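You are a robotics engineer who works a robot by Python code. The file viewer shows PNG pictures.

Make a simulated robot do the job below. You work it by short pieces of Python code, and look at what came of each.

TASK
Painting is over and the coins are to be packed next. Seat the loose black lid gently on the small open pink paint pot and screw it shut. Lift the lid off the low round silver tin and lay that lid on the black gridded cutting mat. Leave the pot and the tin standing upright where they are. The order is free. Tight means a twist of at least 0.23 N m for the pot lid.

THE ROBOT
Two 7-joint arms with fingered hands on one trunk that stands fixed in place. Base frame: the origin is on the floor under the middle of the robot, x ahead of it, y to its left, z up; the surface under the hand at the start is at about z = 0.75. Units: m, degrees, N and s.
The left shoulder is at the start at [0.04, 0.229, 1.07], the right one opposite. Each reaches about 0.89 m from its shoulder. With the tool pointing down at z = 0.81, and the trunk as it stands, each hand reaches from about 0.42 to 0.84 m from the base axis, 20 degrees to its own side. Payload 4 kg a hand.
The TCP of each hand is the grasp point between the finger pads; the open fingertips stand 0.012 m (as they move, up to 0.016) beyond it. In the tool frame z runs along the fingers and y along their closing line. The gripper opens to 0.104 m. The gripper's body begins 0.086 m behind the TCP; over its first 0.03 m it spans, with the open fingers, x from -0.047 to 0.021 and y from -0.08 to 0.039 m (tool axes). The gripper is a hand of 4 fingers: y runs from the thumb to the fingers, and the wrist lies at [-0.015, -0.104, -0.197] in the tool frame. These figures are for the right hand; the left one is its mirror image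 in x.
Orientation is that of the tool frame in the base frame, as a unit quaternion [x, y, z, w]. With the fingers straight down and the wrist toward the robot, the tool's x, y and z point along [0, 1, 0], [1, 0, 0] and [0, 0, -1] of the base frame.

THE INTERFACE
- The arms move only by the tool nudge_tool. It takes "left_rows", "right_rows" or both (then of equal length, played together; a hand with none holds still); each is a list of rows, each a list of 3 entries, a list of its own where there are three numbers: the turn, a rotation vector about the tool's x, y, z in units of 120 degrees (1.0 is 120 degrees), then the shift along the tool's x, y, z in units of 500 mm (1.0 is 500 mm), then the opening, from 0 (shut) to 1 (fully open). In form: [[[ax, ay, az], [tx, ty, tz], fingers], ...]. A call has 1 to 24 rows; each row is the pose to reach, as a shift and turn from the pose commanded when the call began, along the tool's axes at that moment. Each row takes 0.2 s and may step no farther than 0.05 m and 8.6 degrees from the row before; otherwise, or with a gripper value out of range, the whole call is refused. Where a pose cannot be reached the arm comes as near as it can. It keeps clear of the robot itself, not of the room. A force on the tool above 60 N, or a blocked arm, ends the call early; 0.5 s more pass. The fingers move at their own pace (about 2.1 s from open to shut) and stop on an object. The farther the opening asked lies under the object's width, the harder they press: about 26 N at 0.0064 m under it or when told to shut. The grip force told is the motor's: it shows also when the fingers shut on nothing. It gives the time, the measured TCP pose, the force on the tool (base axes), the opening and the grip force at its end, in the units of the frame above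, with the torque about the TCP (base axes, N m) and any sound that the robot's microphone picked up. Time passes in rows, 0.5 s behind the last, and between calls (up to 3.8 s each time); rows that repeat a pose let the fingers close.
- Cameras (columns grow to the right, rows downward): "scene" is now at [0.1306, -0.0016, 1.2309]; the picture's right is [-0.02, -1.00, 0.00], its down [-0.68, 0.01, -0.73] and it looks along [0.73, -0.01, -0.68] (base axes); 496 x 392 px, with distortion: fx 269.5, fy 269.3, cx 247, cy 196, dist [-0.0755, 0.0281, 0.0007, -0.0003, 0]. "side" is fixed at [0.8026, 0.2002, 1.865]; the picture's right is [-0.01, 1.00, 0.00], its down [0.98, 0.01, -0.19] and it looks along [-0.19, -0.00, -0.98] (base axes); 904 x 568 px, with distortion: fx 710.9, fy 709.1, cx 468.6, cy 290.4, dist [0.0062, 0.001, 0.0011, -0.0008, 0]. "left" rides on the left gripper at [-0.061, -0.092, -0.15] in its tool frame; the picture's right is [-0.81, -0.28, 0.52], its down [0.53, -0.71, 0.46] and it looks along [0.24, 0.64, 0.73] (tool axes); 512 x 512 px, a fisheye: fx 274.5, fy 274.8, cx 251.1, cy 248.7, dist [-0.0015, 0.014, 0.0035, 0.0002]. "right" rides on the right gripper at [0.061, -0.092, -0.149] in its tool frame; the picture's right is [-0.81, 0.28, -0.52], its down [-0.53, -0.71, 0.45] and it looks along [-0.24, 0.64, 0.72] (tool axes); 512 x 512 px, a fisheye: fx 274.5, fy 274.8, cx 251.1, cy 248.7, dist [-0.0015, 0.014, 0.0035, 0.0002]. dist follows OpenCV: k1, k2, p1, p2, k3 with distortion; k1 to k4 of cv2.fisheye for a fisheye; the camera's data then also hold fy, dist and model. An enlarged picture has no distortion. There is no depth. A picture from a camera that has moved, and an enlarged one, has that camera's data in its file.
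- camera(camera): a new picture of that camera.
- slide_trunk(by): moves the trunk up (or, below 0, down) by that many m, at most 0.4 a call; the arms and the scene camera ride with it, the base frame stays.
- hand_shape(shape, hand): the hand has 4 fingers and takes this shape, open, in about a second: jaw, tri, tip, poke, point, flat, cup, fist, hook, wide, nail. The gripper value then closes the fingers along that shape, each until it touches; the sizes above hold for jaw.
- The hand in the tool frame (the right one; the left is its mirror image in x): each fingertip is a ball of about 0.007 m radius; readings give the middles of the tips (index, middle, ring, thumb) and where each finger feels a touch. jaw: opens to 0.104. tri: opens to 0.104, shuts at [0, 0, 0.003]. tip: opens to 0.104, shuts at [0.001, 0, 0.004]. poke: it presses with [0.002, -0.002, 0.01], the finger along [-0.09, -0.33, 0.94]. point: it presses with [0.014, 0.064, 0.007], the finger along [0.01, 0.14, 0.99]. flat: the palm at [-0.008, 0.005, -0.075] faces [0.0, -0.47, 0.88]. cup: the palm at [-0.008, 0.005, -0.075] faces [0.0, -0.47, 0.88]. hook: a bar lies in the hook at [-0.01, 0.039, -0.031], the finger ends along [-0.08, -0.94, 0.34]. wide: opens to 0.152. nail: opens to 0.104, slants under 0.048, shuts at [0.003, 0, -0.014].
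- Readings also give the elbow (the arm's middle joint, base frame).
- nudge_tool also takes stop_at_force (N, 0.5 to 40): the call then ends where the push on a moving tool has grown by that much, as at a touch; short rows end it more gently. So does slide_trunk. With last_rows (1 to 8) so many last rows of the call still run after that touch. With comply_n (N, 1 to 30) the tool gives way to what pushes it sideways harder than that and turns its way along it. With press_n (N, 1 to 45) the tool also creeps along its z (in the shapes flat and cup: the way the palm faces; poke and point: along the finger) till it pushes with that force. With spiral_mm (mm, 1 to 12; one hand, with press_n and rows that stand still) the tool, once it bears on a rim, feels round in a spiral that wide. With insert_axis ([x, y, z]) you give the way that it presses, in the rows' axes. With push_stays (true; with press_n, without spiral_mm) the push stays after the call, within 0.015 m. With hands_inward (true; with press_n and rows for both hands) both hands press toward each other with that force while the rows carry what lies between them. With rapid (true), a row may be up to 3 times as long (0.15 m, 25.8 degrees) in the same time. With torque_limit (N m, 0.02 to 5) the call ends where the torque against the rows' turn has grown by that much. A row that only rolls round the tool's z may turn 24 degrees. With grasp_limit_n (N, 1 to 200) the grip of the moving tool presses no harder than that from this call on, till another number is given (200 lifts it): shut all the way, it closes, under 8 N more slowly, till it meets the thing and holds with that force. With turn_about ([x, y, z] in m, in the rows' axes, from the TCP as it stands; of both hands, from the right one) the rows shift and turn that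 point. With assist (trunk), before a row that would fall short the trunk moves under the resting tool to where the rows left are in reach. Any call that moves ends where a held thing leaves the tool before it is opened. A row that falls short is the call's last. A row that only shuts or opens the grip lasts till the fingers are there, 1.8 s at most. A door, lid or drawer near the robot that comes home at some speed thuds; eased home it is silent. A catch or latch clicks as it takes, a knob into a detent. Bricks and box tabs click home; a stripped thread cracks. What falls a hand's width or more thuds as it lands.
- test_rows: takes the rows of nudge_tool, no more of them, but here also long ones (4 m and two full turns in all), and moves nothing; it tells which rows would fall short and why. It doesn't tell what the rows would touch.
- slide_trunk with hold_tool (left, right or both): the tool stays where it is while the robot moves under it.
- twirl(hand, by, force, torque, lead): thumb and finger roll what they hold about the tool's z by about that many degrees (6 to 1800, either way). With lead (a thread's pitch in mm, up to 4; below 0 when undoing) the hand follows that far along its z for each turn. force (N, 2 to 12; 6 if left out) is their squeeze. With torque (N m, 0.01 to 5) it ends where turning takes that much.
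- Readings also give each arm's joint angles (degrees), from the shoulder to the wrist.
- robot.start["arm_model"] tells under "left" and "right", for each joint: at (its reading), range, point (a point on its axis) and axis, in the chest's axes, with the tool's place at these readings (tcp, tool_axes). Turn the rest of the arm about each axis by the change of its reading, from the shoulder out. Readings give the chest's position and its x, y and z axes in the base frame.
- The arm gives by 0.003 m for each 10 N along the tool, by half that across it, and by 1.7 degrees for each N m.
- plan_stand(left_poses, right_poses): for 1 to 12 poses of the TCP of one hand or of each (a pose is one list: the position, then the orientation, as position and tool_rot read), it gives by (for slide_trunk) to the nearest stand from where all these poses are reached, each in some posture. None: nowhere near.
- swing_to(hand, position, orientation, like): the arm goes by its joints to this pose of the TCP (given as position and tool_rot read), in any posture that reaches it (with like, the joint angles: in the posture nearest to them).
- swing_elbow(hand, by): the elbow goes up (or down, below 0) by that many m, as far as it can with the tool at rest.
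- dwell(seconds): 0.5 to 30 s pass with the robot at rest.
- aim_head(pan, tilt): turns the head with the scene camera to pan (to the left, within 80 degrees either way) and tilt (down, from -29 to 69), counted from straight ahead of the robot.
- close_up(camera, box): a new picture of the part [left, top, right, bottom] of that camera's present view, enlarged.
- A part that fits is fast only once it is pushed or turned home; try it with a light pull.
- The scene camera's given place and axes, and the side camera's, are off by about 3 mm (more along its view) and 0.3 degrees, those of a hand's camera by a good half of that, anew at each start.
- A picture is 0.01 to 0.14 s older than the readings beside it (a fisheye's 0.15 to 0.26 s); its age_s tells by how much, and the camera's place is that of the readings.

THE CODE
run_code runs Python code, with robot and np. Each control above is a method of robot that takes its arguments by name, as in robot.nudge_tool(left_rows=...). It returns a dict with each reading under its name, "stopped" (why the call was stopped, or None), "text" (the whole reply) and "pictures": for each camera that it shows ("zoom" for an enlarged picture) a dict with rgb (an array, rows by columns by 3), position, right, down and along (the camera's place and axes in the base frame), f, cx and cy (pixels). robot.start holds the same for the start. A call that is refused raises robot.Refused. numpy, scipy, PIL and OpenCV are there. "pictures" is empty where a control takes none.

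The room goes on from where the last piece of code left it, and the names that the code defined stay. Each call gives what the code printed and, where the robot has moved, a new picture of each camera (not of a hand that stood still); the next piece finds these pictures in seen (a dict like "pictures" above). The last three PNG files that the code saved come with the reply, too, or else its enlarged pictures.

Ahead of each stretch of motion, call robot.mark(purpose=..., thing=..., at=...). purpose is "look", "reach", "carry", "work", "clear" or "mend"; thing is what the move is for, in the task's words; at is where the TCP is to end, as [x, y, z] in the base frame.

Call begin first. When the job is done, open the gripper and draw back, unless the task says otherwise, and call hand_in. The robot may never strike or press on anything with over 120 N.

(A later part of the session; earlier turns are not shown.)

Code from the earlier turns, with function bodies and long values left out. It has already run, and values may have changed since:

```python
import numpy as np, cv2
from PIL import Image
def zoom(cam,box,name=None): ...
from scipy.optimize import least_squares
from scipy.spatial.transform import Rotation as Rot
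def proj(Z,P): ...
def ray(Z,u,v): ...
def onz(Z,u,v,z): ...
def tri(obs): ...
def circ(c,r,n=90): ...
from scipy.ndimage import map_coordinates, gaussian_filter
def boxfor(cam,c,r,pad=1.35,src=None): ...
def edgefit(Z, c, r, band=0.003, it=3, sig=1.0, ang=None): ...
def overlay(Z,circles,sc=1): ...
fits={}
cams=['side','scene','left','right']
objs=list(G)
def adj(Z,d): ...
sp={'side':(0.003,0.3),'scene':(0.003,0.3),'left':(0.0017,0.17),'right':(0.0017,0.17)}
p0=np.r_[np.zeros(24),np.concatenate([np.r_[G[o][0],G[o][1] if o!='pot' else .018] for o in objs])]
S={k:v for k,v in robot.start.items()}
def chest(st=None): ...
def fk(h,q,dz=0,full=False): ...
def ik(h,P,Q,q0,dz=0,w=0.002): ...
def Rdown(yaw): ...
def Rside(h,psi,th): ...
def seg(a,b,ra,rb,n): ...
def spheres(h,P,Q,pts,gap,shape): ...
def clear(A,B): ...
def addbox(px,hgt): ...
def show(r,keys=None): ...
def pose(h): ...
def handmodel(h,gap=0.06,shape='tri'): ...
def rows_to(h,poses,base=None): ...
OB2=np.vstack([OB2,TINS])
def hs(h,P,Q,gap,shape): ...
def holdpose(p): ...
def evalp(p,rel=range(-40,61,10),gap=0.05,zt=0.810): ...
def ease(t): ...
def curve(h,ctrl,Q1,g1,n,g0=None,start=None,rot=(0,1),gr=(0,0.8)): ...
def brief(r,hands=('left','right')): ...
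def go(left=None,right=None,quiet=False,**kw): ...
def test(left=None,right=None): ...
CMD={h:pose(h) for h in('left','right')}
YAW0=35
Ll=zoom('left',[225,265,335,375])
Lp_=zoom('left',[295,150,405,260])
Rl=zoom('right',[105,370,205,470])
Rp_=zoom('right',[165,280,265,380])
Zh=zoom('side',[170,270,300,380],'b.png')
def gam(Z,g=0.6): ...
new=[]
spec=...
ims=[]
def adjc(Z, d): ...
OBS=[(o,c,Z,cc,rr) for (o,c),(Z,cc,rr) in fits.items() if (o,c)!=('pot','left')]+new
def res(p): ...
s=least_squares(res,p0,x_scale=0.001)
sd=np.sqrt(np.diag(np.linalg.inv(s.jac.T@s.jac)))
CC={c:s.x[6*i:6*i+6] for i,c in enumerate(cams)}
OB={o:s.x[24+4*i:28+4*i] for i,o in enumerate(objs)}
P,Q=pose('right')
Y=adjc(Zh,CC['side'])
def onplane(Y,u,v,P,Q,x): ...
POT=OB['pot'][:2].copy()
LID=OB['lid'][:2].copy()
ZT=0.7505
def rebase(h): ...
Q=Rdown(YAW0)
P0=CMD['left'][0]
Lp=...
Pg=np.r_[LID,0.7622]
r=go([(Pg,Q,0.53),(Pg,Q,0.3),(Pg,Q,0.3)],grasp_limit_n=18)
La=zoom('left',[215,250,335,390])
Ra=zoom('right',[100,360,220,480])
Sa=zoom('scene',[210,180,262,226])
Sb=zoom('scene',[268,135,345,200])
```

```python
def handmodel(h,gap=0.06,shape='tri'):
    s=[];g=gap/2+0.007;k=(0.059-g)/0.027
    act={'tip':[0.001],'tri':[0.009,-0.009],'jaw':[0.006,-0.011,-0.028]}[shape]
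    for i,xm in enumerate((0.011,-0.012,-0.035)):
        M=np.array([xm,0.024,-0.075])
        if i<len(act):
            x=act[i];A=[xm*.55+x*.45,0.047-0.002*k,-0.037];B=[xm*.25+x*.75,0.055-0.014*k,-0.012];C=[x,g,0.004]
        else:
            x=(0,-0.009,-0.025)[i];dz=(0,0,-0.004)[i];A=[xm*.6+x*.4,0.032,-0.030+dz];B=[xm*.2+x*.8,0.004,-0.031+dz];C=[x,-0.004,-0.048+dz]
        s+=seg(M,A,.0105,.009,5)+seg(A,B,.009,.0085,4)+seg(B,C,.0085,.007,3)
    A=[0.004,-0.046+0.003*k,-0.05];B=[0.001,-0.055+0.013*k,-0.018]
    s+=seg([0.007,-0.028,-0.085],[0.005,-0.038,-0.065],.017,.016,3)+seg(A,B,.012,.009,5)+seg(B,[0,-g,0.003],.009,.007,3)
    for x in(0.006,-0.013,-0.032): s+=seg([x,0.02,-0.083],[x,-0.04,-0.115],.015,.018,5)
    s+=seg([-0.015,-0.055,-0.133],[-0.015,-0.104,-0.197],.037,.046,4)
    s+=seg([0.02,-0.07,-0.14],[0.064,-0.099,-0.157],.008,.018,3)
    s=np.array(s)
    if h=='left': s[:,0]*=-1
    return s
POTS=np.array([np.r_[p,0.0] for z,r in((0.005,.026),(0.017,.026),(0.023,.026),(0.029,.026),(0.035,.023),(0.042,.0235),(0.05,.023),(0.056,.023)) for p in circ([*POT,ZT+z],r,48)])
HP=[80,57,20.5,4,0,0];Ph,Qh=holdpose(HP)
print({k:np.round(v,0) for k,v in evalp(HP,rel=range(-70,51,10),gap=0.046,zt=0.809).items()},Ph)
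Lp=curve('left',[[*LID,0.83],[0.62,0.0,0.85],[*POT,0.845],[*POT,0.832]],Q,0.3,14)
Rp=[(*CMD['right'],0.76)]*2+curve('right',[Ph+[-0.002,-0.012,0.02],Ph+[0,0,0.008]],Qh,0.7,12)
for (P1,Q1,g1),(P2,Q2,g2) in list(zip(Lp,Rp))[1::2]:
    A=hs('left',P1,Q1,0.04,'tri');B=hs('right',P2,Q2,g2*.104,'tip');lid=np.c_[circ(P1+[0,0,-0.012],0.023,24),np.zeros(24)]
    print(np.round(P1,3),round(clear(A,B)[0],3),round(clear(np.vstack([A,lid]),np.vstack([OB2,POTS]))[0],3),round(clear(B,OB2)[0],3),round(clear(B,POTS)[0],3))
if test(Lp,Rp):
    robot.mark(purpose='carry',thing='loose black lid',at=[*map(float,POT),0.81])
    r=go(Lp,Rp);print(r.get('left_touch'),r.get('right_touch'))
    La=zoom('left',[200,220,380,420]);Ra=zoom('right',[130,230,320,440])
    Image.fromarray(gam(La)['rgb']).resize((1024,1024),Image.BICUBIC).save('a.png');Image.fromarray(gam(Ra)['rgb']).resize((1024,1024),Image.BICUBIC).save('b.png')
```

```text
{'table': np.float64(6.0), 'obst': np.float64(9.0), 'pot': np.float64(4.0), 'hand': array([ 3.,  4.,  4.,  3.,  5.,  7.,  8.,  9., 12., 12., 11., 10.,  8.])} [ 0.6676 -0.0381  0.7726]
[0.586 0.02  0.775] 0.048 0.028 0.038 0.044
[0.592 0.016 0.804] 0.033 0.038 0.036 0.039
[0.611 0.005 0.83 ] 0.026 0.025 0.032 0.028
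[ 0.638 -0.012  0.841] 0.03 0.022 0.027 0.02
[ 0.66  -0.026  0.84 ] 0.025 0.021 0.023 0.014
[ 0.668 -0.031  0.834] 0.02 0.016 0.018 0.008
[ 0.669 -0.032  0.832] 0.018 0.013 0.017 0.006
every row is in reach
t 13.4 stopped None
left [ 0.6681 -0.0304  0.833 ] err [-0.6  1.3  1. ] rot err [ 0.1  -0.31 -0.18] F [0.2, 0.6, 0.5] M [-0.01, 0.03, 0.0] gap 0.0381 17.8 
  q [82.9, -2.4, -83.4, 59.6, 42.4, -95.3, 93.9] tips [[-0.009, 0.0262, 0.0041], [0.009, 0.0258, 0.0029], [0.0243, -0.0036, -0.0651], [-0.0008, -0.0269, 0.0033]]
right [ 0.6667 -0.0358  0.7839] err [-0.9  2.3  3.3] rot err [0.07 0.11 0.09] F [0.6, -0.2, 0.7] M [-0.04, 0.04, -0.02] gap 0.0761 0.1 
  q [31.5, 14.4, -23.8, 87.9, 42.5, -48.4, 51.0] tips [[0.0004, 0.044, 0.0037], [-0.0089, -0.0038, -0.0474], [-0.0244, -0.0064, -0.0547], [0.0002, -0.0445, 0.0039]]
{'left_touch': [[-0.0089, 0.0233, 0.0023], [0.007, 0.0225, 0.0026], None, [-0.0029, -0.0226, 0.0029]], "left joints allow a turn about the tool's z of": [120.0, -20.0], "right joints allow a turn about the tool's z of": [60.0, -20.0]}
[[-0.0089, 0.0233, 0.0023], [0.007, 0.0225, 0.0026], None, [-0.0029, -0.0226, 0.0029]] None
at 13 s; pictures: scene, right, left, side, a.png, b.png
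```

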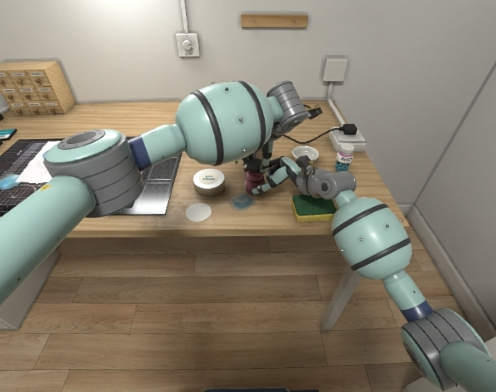

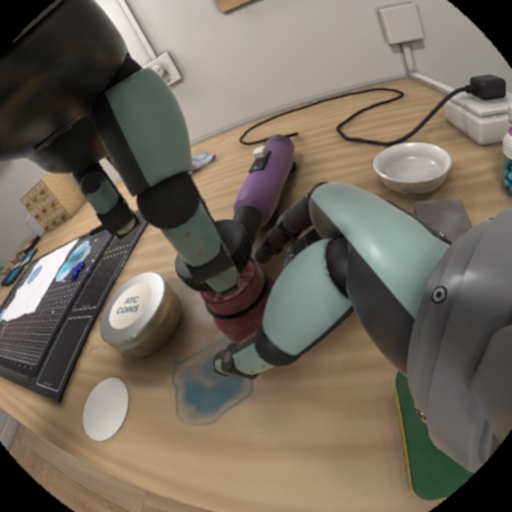

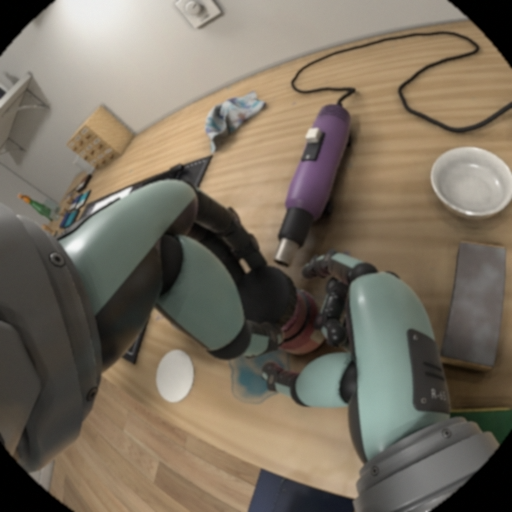

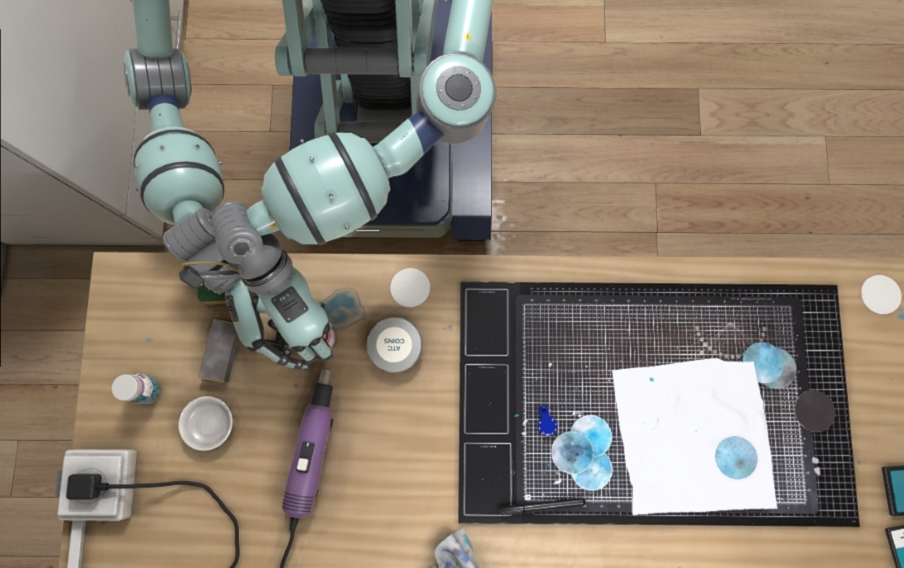

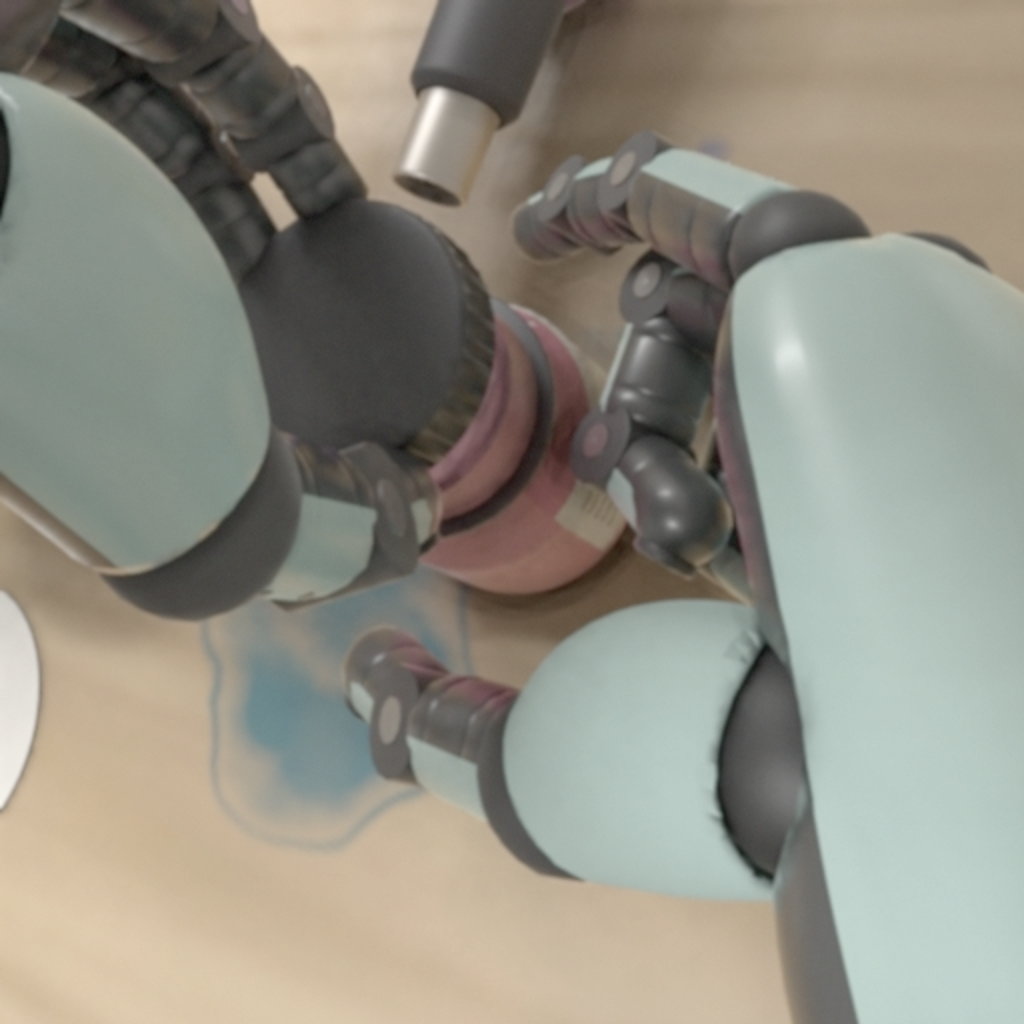

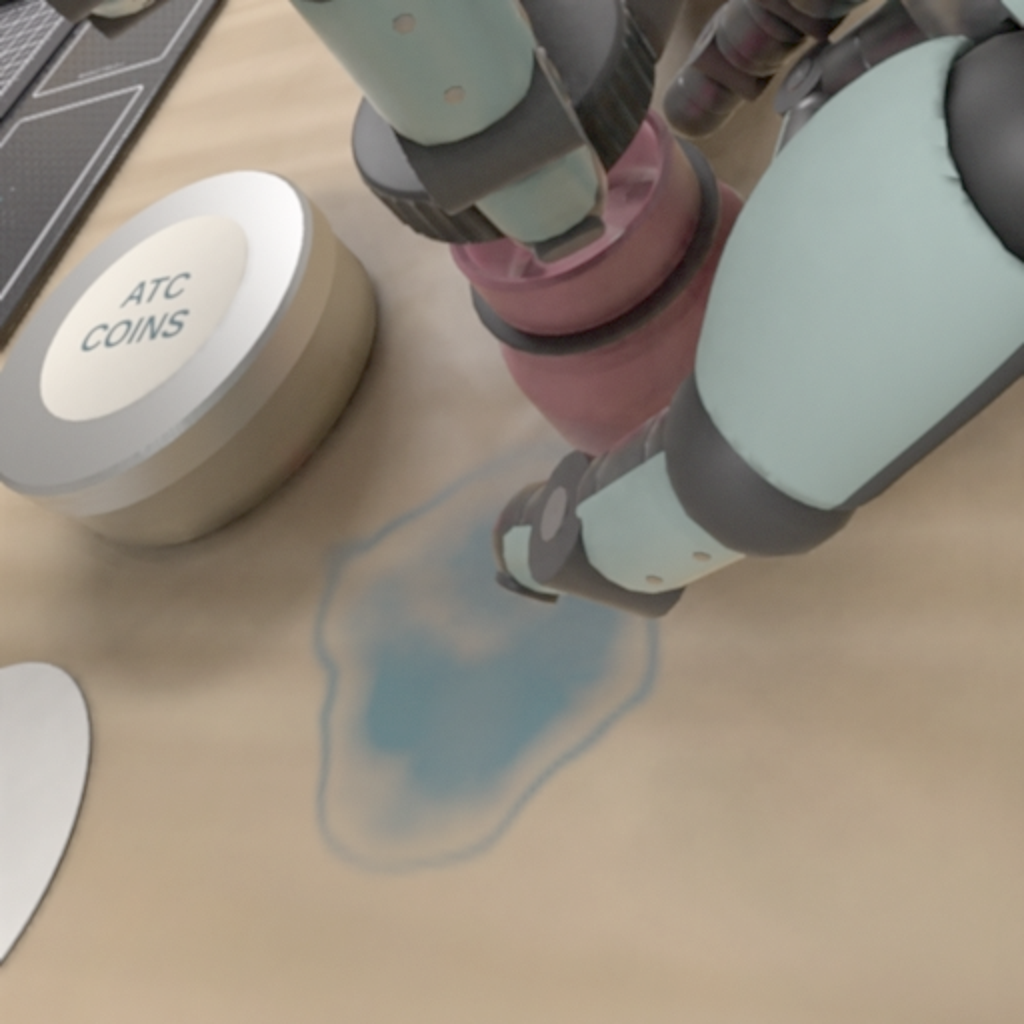

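```python
r=robot.camera(camera='right');print(r['text']);print(r['pictures']['right']['position'])
for h in('left','right'):
    P,Qm=pose(h);off=np.array([0.061 if h=='right' else -0.061,-0.092,-0.1495])
    print(h,P+Qm@off,seen[h]['position'],robot.start['pictures'][h]['position']-(np.array(robot.start[h+'_position'])+Rot.from_quat(robot.start[h+'_tool_rot']).as_matrix()@off))
La=zoom('left',[225,245,335,360]);Ra=zoom('right',[165,205,285,345]);Sa=zoom('scene',[232,152,292,200])
def draw(Z,cam,cs,sc=2): return overlay(gam(adjc(Z,CC[cam])),cs,sc)
P,Qm=pose('left')
cs=[([*POT,0.806],0.021),([*POT,0.7935],0.0235),([*POT,ZT],0.026),(P+[0,0,-0.001],0.023),(P+[0,0,-0.012],0.023)]
Image.fromarray(draw(La,'left',cs)).save('a.png');Image.fromarray(draw(Ra,'right',cs)).save('b.png');Image.fromarray(draw(Sa,'scene',cs)).save('c.png')
```

```text
taken
[ 0.5637 -0.1121  0.9148]
left [ 0.6266 -0.1333  0.9821] [ 0.6274 -0.134   0.9841] [ 0.0014  0.0012 -0.0017]
right [ 0.5605 -0.1109  0.9166] [ 0.5637 -0.1121  0.9148] [0.0004 0.0008 0.0013]
at 13 s; pictures: a.png, b.png, c.png
```

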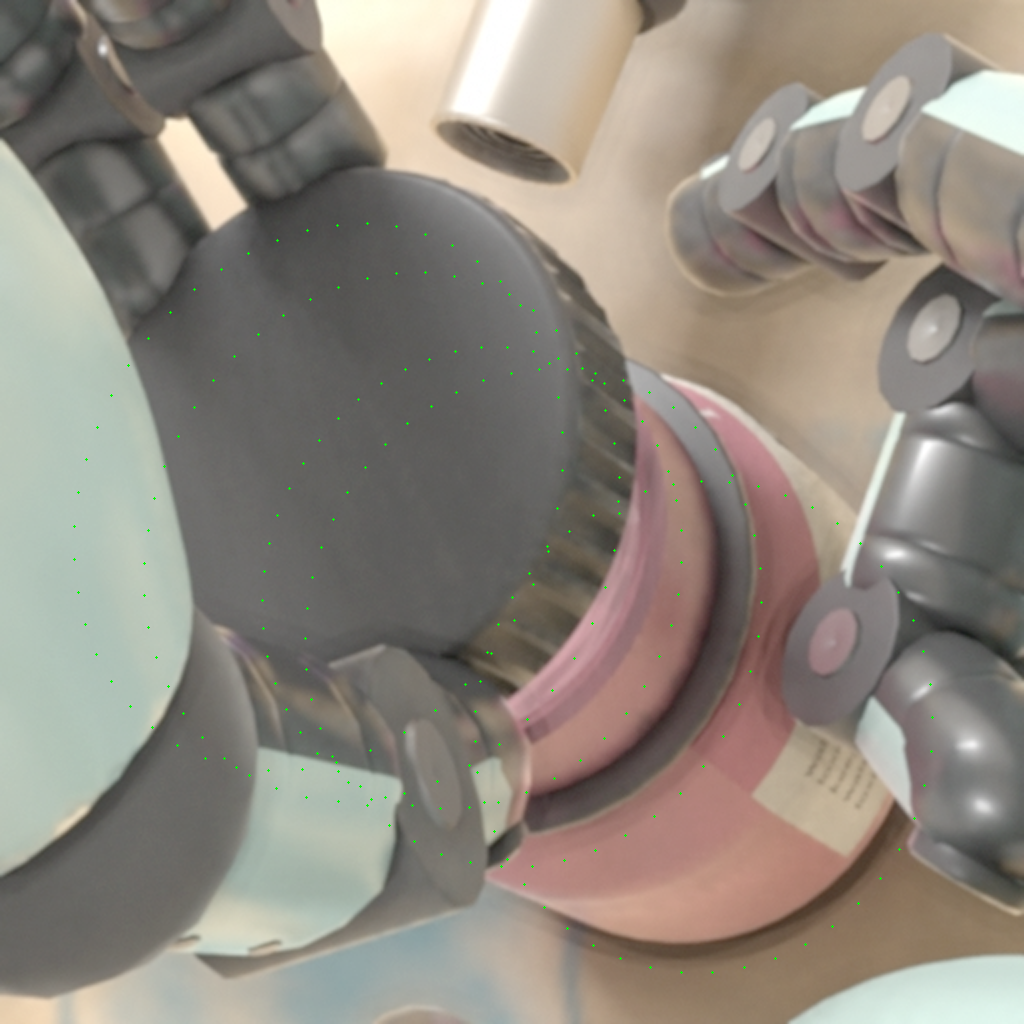

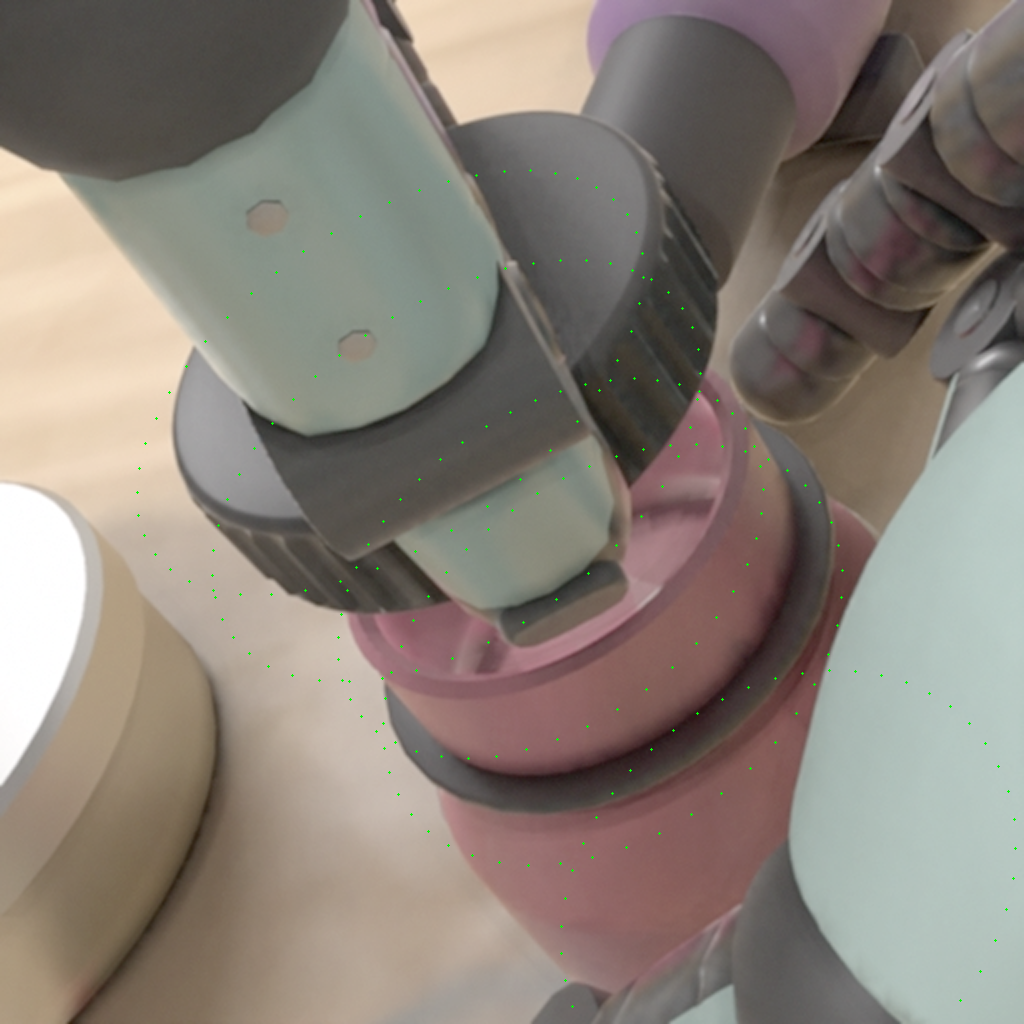

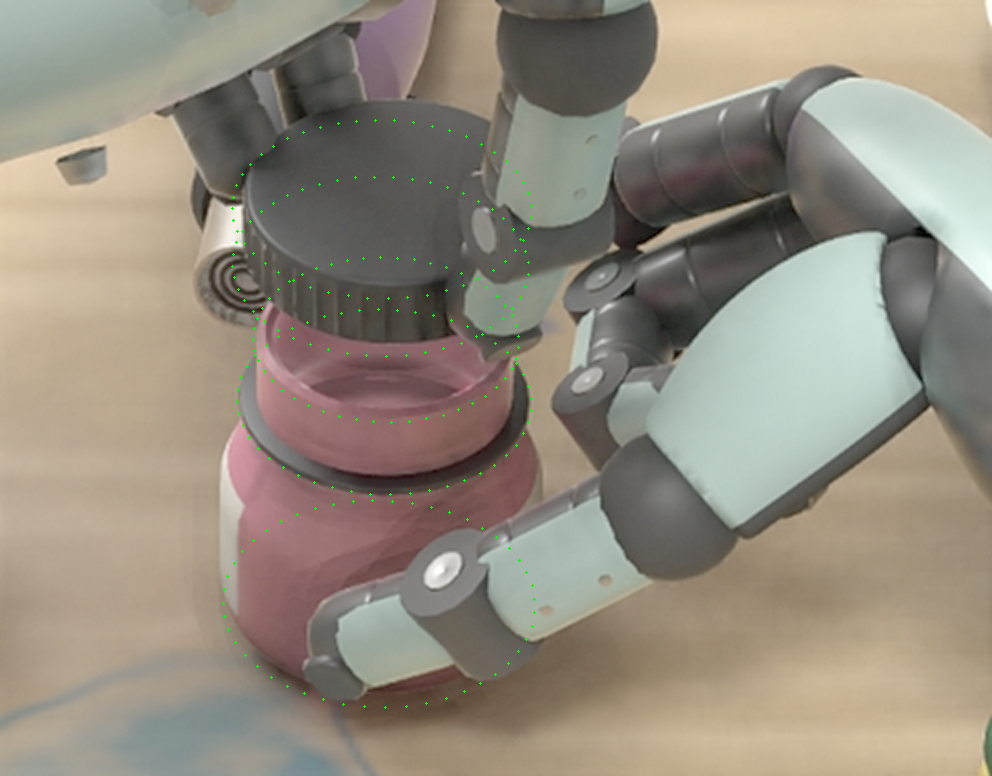

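```python
def cdist(Y,c,r,uv,n=None):
    pts=circ(c,r,720)
    if n is not None: pts=c+(pts-c)@Rot.from_rotvec([n[0],n[1],0]).as_matrix().T
    p=proj(Y,pts);out=[]
    for q in uv:
        i=np.argmin(((p-q)**2).sum(1));t=p[(i+1)%720]-p[i-1];t/=np.linalg.norm(t);d=q-p[i];out.append(d[0]*t[1]-d[1]*t[0])
    return np.array(out)*(np.array(c)-Y['position'])@np.zeros(3) if False else np.array(out)*((np.array(c)-Y['position'])@Y['along'])/Y['f']
def h2(a): return (np.array(a,float)+.5)/2-.5
D={'scene':(Sa,dict(rim=h2([(258,345),(275,385),(320,414),(385,424),(450,411),(495,382)]),ring=h2([(238,400),(255,445),(310,483),(385,494),(460,479),(515,440),(529,400)]),base=h2([(228,625),(262,668),(300,688)]),
  top=h2([(245,195),(262,155),(310,120),(390,100),(460,107),(262,245),(320,279),(390,287),(445,277)]),bot=h2([(250,262),(278,305),(330,333),(390,341),(445,334)]))),
'left':(La,dict(rim=h2([(660,470),(664,540),(635,630),(590,695),(540,738)]),ring=h2([(665,380),(725,440),(755,530),(748,630),(700,735),(620,803),(545,831)]),base=h2([(560,912),(680,943),(790,916),(860,852)]),
  top=h2([(200,243),(330,175),(400,170),(480,205),(550,285),(580,390),(568,500),(520,595),(460,655)]),bot=h2([(600,305),(630,375),(636,460),(612,565),(565,650),(520,692)]))),
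'right':(Ra,dict(rim=h2([(347,620),(385,672),(460,697),(560,683),(660,618),(730,520),(750,430)]),ring=h2([(385,700),(420,772),(520,812),(620,800),(720,745),(800,650),(832,540),(812,465)]),
  top=h2([(175,430),(190,490),(250,527),(195,350),(450,127),(540,112),(620,130),(660,200),(645,280),(590,358)]),bot=h2([(300,598),(380,612),(445,603),(635,480),(695,390),(718,300)])))}
cam3=list(D)
def resf(p):
    out=[];c=p[18:21];n=p[21:23];rt,rb,hl,rr,rg,zg=p[23:29]
    for i,cam in enumerate(cam3):
        Z,o=D[cam];d=p[6*i:6*i+6];Y=adjc(Z,CC[cam]+d);out+=list(d[:3]/0.002)+list(d[3:]/np.radians(0.25))
        ax=Rot.from_rotvec([n[0],n[1],0]).apply([0,0,1.])
        for k,(cc,r_,nn) in dict(rim=(np.r_[POT,0.8055],rr,None),ring=(np.r_[POT,zg],rg,None),base=(np.r_[POT,ZT+0.002],0.0255,None),top=(c,rt,n),bot=(c-ax*hl,rb,n)).items():
            if k in o: out+=list(cdist(Y,cc,r_,o[k],nn)/(0.0006 if k=='base' else 0.0003))
    out+=[(rt-0.0228)/.0005,(rb-.023)/.0005,(hl-.0105)/.001,(rr-.0208)/.0005,(rg-.0235)/.0005,(zg-.7935)/.001]
    return np.array(out)
s=least_squares(resf,np.r_[np.zeros(18),POT,0.833,0,0,.0228,.023,.0105,.0208,.0235,.7935],x_scale=0.001,diff_step=None)
sd=np.sqrt(np.diag(np.linalg.inv(s.jac.T@s.jac)))
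print(s.cost,len(s.fun));print('lid top centre',s.x[18:21],sd[18:21],'rel pot',(s.x[18:20]-POT)*1000,'tilt',np.degrees(s.x[21:23]),np.degrees(sd[21:23]),s.x[23:])
Ys={cam:adjc(D[cam][0],CC[cam]+s.x[6*i:6*i+6]) for i,cam in enumerate(cam3)}
for i,cam in enumerate(cam3): print(cam,s.x[6*i:6*i+3],np.degrees(s.x[6*i+3:6*i+6]))
print('r index tip',tri([(Ys['left'],*h2((722,238))),(Ys['right'],*h2((792,362)))]))
print('r mid DIP',tri([(Ys['left'],*h2((835,642))),(Ys['scene'],*h2((587,380)))]))
P,Qm=CMD['right'];print('expected tips',np.array(S['right_fingertips'])@Qm.T+P, 'DIP',Qm@[-0.001,0.004,-0.031]+P)
```

```text
63.5239075692143 116
lid top centre [ 0.6686 -0.0334  0.8339] [0.0003 0.0002 0.0003] rel pot [-0.1029 -1.7001] tilt [-2.0701 -1.4272] [0.4316 0.4369] [0.0231 0.0231 0.0105 0.02   0.0234 0.7935]
scene [0.0011 0.0008 0.0038] [ 0.1001 -0.0732  0.3307]
left [0.0005 0.0032 0.0013] [ 0.0359  0.0577 -0.1491]
right [ 0.      0.0017 -0.005 ] [-0.3638  0.1509 -0.0675]
r index tip (array([ 0.7081, -0.0421,  0.7823]), [np.float64(0.0006556335421876303), np.float64(0.0006556335421876901)])
r mid DIP (array([ 0.6658, -0.0644,  0.7987]), [np.float64(0.0005514159214827195), np.float64(0.0005514159214827812)])
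expected tips [[ 0.7115 -0.0424  0.779 ]
 [ 0.6561 -0.0813  0.799 ]
 [ 0.651  -0.0952  0.79  ]
 [ 0.6244 -0.027   0.7787]] DIP [ 0.6669 -0.0649  0.7967]
at 13 s; pictures: none, as the robot has not moved
```

```python
P0,Qh=CMD['right'];Ph=P0+[0,0,-0.010]
robot.mark(purpose='reach',thing='pink paint pot',at=list(map(float,Ph)))
r=go(right=[(P0+[0,0,-d],Qh,g) for d,g in((0.003,0.66),(0.006,0.62),(0.0085,0.6),(0.010,0.6))],stop_at_force=3)
if not r['stopped']:
    r=go(right=[(Ph,Qh,0.3)]*3,grasp_limit_n=20)
La=zoom('left',[225,245,335,360]);Ra=zoom('right',[165,205,285,345]);Sa=zoom('scene',[232,152,292,200])
for Z,n in((La,'a'),(Ra,'b'),(Sa,'c')): Image.fromarray(cv2.resize(gam(Z)['rgb'],None,fx=2,fy=2,interpolation=cv2.INTER_CUBIC)).save(n+'.png')
```

```text
t 14.7 stopped None
right [ 0.6664 -0.0376  0.7729] err [-1.2  0.5  2.3] rot err [0.07 0.11 0.09] F [0.3, -0.1, 0.4] M [-0.01, 0.01, 0.0] gap 0.0632 0.0 
  q [30.8, 14.4, -24.0, 87.2, 42.8, -47.1, 50.1] tips [[0.0003, 0.037, 0.0038], [-0.0089, -0.0038, -0.0474], [-0.025, -0.0072, -0.0561], [-0.0008, -0.0385, 0.003]]
{'left_touch': [[-0.0093, 0.0226, 0.0027], [0.0075, 0.022, 0.0026], None, [-0.0019, -0.0213, 0.0025]], "right joints allow a turn about the tool's z of": [60.0, -20.0]}
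t 16.4 stopped None
right [ 0.6664 -0.0376  0.7732] err [-1.2  0.5  2.6] rot err [0.07 0.11 0.09] F [-0.1, 0.5, -0.1] M [-0.01, -0.03, -0.01] gap 0.0407 19.7 
  q [30.8, 14.4, -24.0, 87.2, 42.8, -47.1, 50.1] tips [[-0.0004, 0.0266, 0.0038], [-0.0092, -0.0035, -0.0556], [-0.0258, -0.0063, -0.0623], [-0.0001, -0.0322, 0.0028]]
{'left_mean force': [-0.13, -0.05, -0.05], 'left_touch': [[-0.0086, 0.0231, 0.0027], [0.0069, 0.0219, 0.0023], None, [-0.002, -0.0217, 0.0032]], 'right_mean force': [0.09, -0.01, 0.12], 'right_touch': [[-0.0002, 0.0238, 0.0038], None, None, [-0.0009, -0.0277, 0.0017]], "right joints allow a turn about the tool's z of": [60.0, -20.0]}
at 16 s; pictures: scene, right, side, a.png, b.png, c.png
```

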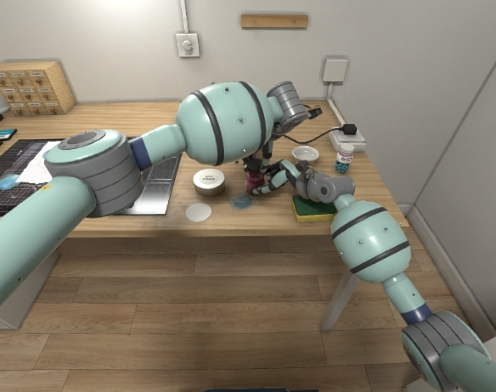

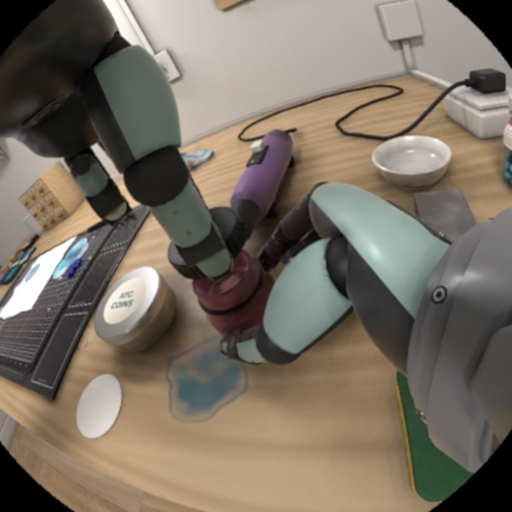

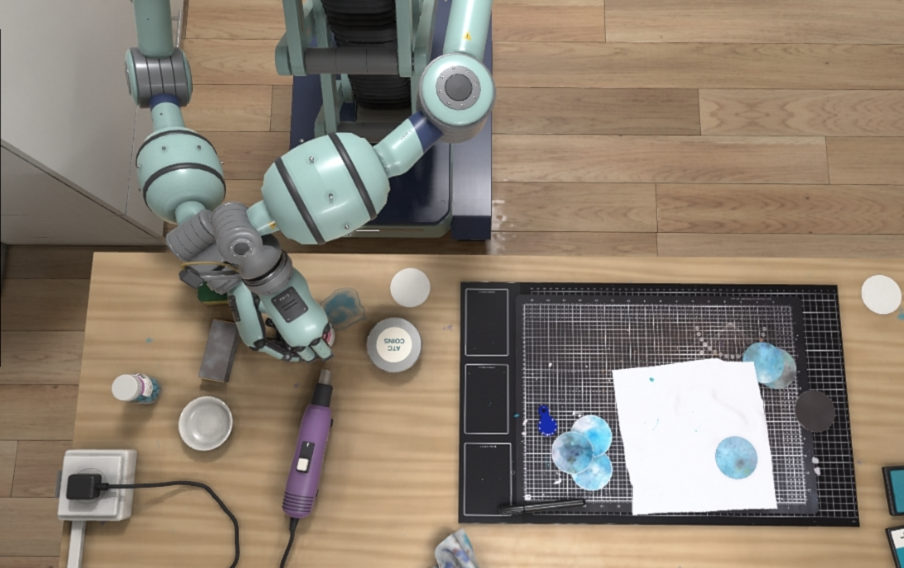

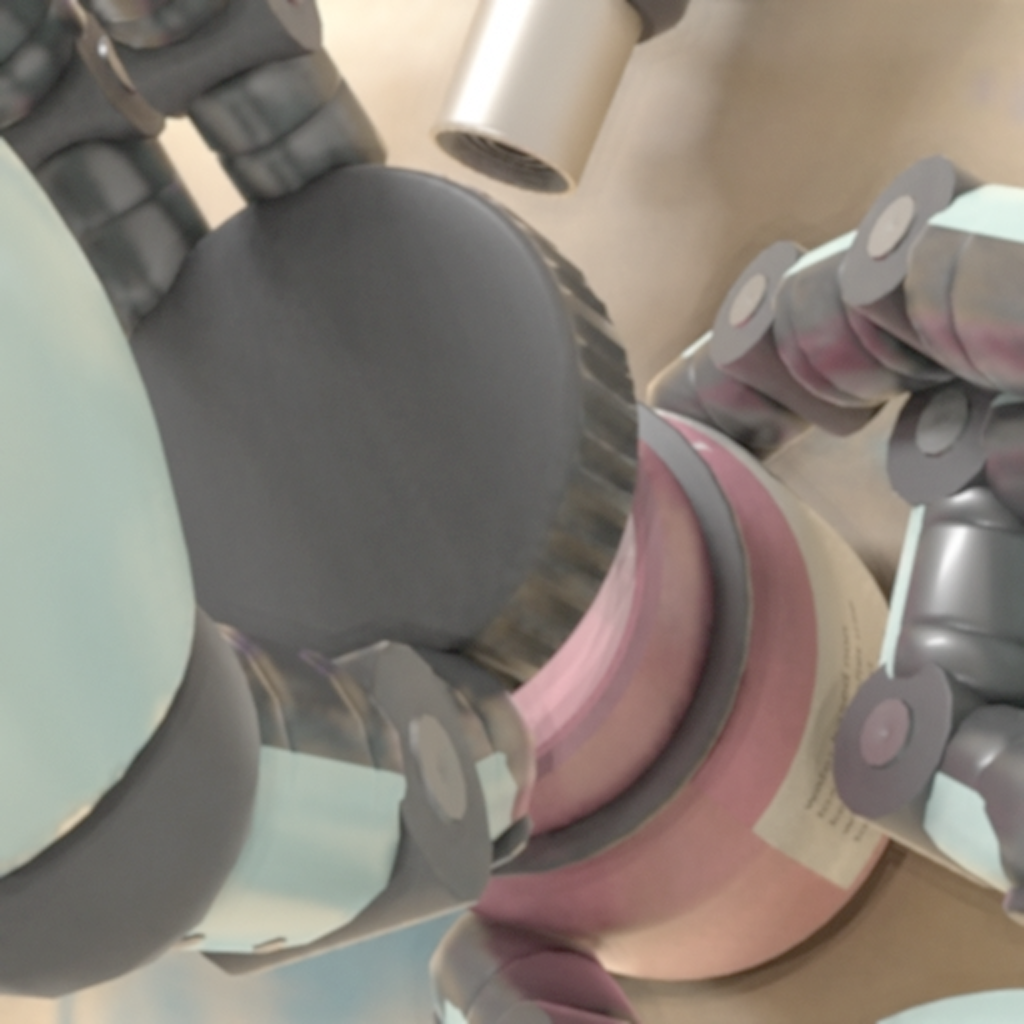

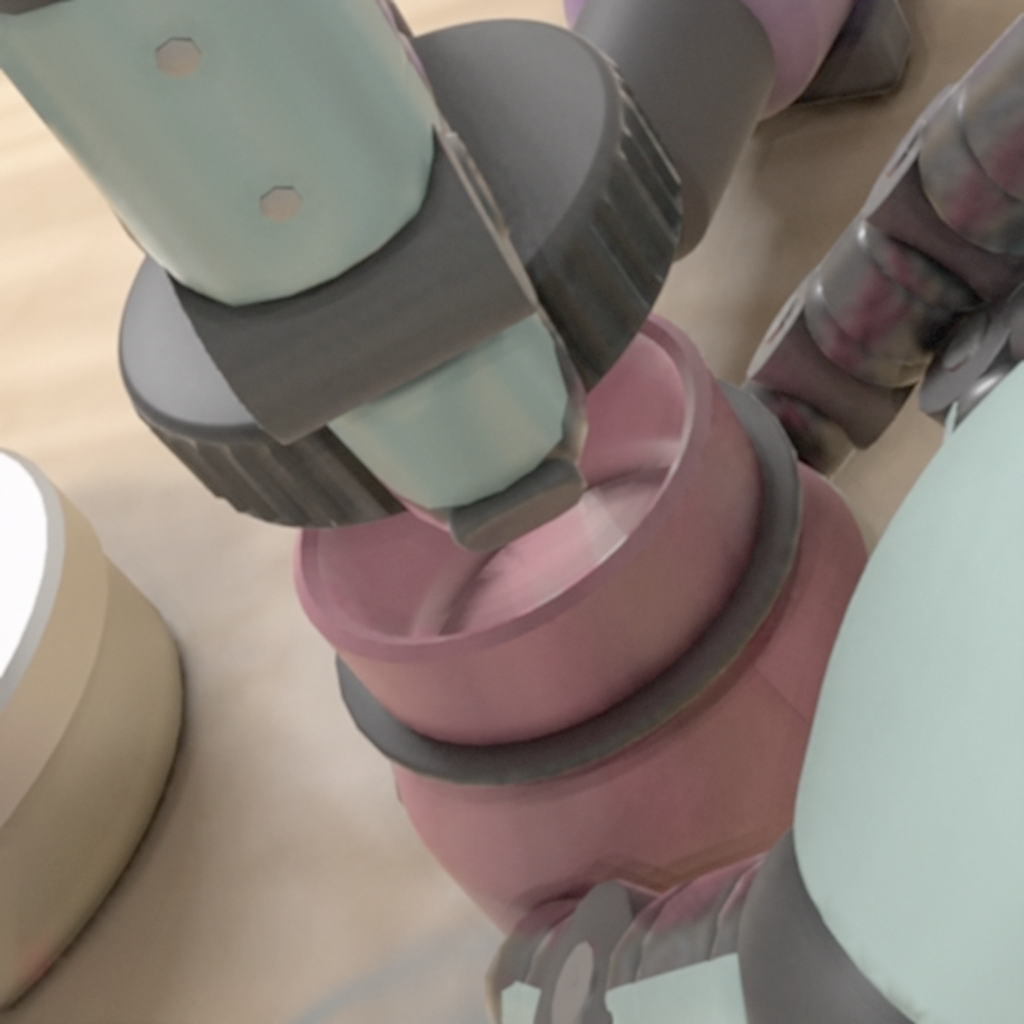

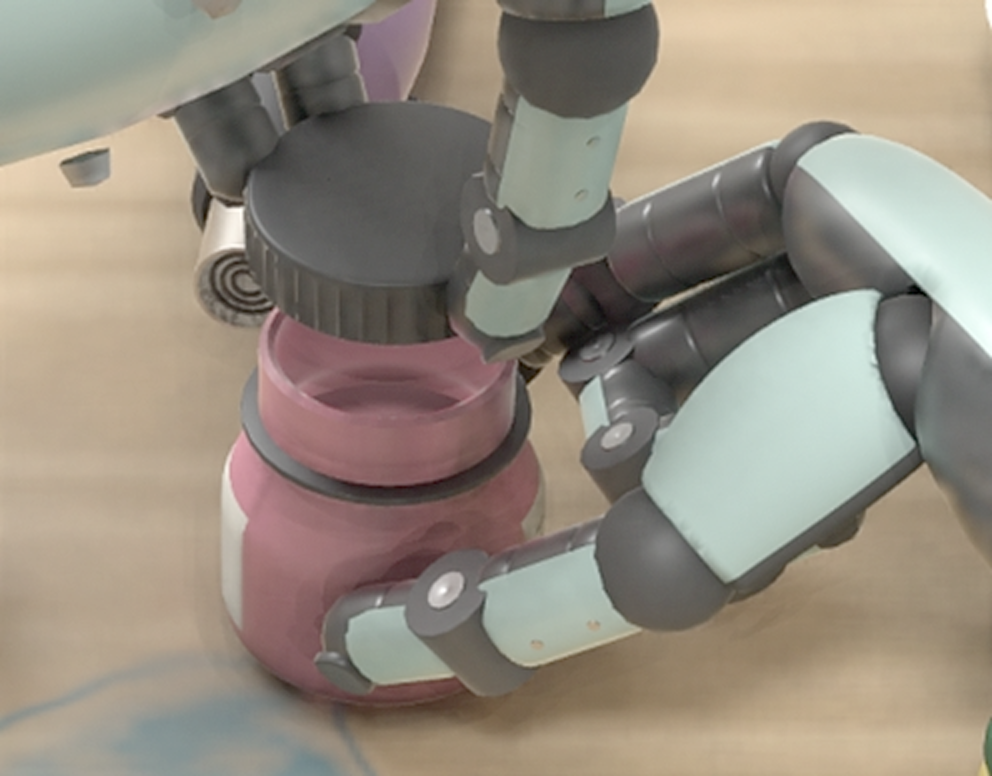

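```python
from scipy.interpolate import splprep, splev
def snap(Z,pts2,n=14,w=2.0):
    # follow a clicked arc and snap it to the strongest edge across it
    p=h2(pts2);tck,_=splprep(p.T,s=0,k=min(3,len(p)-1));u=np.linspace(0.02,0.98,n)
    c=np.array(splev(u,tck)).T;d=np.array(splev(u,tck,der=1)).T;d/=np.linalg.norm(d,axis=1)[:,None];nn=np.c_[-d[:,1],d[:,0]]
    im=[gaussian_filter(gam(Z)['rgb'][...,k].astype(float),1.0) for k in range(3)];t=np.linspace(-w-.25,w+.25,int(8*w)+3);out=[]
    for a,b,e in zip(c,nn,d):
        g=0
        for o in(-3,-1.5,0,1.5,3):
            uv=a+o*e+t[:,None]*b;g=g+sum(np.gradient(map_coordinates(m,[uv[:,1],uv[:,0]],order=3,mode='nearest',prefilter=False))**2 for m in im)
        out.append(a+t[1+np.argmax(g[1:-1])]*b)
    return np.array(out)
A={'scene':(Sa,dict(rimi=[[(268,345),(282,385),(325,412),(388,423),(450,411),(490,385)]],ring=[[(240,415),(257,458),(312,495),(388,506),(462,491),(517,452),(531,410)]],base=[[(226,615),(250,660),(290,687),(320,699)]],
  top=[[(246,190),(262,155),(310,120),(390,101),(460,108),(488,119)],[(252,222),(275,255),(320,279),(390,287),(445,279)]],bot=[[(252,268),(278,306),(330,334),(390,343),(445,336)]])),
'left':(La,dict(rimi=[[(637,520),(630,600),(600,675),(545,742)]],ring=[[(645,406),(715,470),(748,560),(742,660),(695,768),(610,838),(510,873)]],base=[[(620,974),(700,978),(790,945),(860,878)]],
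  top=[[(385,167),(480,200),(550,283),(580,390),(568,500),(520,595),(465,650)],[(140,320),(200,240),(245,205)]],bot=[[(632,390),(637,460),(612,565),(565,645),(522,686)]])),
'right':(Ra,dict(rimi=[[(318,560),(335,605),(400,637),(490,630),(590,572),(660,500),(692,420),(680,365)]],ring=[[(336,665),(365,735),(450,780),(560,777),(670,728),(755,642),(798,540),(795,450),(750,395)]],
  top=[[(150,257),(122,320),(125,375),(165,415),(240,432)],[(415,40),(500,20),(575,35),(615,90),(600,175),(535,262)]],bot=[[(240,510),(320,527),(400,512)],[(592,385),(650,310),(680,230)]]))}
D={cam:(Z,{k:np.vstack([snap(Z,a,n=max(5,2*len(a))) for a in v]) for k,v in o.items()}) for cam,(Z,o) in A.items()}
def model(p):
    c=p[18:21];n=p[21:23];rt,rb,hl,rr,rg,zg=p[23:29];pc=np.r_[p[29:31],ZT];pn=p[31:33]
    ax=Rot.from_rotvec([n[0],n[1],0]).apply([0,0,1.]);pa=Rot.from_rotvec([pn[0],pn[1],0]).apply([0,0,1.])
    return dict(rimi=(pc+pa*0.0555,rr,pn),ring=(pc+pa*zg,rg,pn),base=(pc+pa*0.002,0.0255,pn),top=(c,rt,n),bot=(c-ax*hl,rb,n))
def resf(p):
    out=[];M=model(p);rt,rb,hl,rr,rg,zg=p[23:29]
    for i,cam in enumerate(cam3):
        Z,o=D[cam];d=p[6*i:6*i+6];Y=adjc(Z,CC[cam]+d);out+=list(d[:3]/0.002)+list(d[3:]/np.radians(0.25))
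        for k,(cc,r_,nn) in M.items():
            if k in o: out+=list(cdist(Y,cc,r_,o[k],nn)/(0.0008 if k=='base' else 0.0003))
    out+=[(rt-0.0228)/.0005,(rb-.023)/.0005,(hl-.0105)/.001,(rr-.018)/.0005,(rg-.0235)/.0005,(zg-.043)/.001,p[31]/0.005,p[32]/0.005]
    return np.array(out)
s=least_squares(resf,np.r_[np.zeros(18),POT,0.833,0,0,.0228,.023,.0105,.018,.0235,.043,POT+[-.003,0],0,0],x_scale=0.001,loss='soft_l1')
sd=np.sqrt(np.diag(np.linalg.inv(s.jac.T@s.jac)));M=model(s.x)
print(s.cost,len(s.fun));print('lid top',s.x[18:21],'bottom',M['bot'][0],'rim',M['rimi'][0],'rel',(M['bot'][0]-M['rimi'][0])*1000,'\ntilt',np.degrees(s.x[21:23]),np.degrees(sd[21:23]),'pot tilt',np.degrees(s.x[31:33]),s.x[23:29])
ims=[]
for i,cam in enumerate(cam3):
    Y=adjc(D[cam][0],CC[cam]+s.x[6*i:6*i+6]);print(cam,s.x[6*i:6*i+3]);I=cv2.resize(gam(Y)['rgb'],None,fx=2,fy=2,interpolation=cv2.INTER_CUBIC)
    for k,(cc,r_,nn) in M.items():
        pts=cc+(circ(cc,r_,72)-cc)@Rot.from_rotvec([nn[0],nn[1],0]).as_matrix().T
        for u,v in proj(Y,pts)*2+.5: cv2.circle(I,(int(round(u)),int(round(v))),1,(0,255,0),-1)
        for u,v in D[cam][1].get(k,np.zeros((0,2)))*2+.5: cv2.circle(I,(int(round(u)),int(round(v))),2,(255,0,0),-1)
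    Image.fromarray(I).save('abc'[i]+'.png')
```

```text
63.374213342727735 220
lid top [ 0.6716 -0.0333  0.8332] bottom [ 0.672  -0.0335  0.8222] rim [ 0.6674 -0.0324  0.806 ] rel [ 4.6516 -1.1048 16.1588] 
tilt [-0.7148 -2.2679] [0.4166 0.4034] pot tilt [-0.1054  0.3258] [0.0228 0.023  0.0111 0.0179 0.0232 0.0427]
scene [ 0.0008 -0.0011  0.0009]
left [0.0001 0.001  0.0007]
right [-0.      0.002   0.0003]
at 16 s; pictures: a.png, b.png, c.png
```

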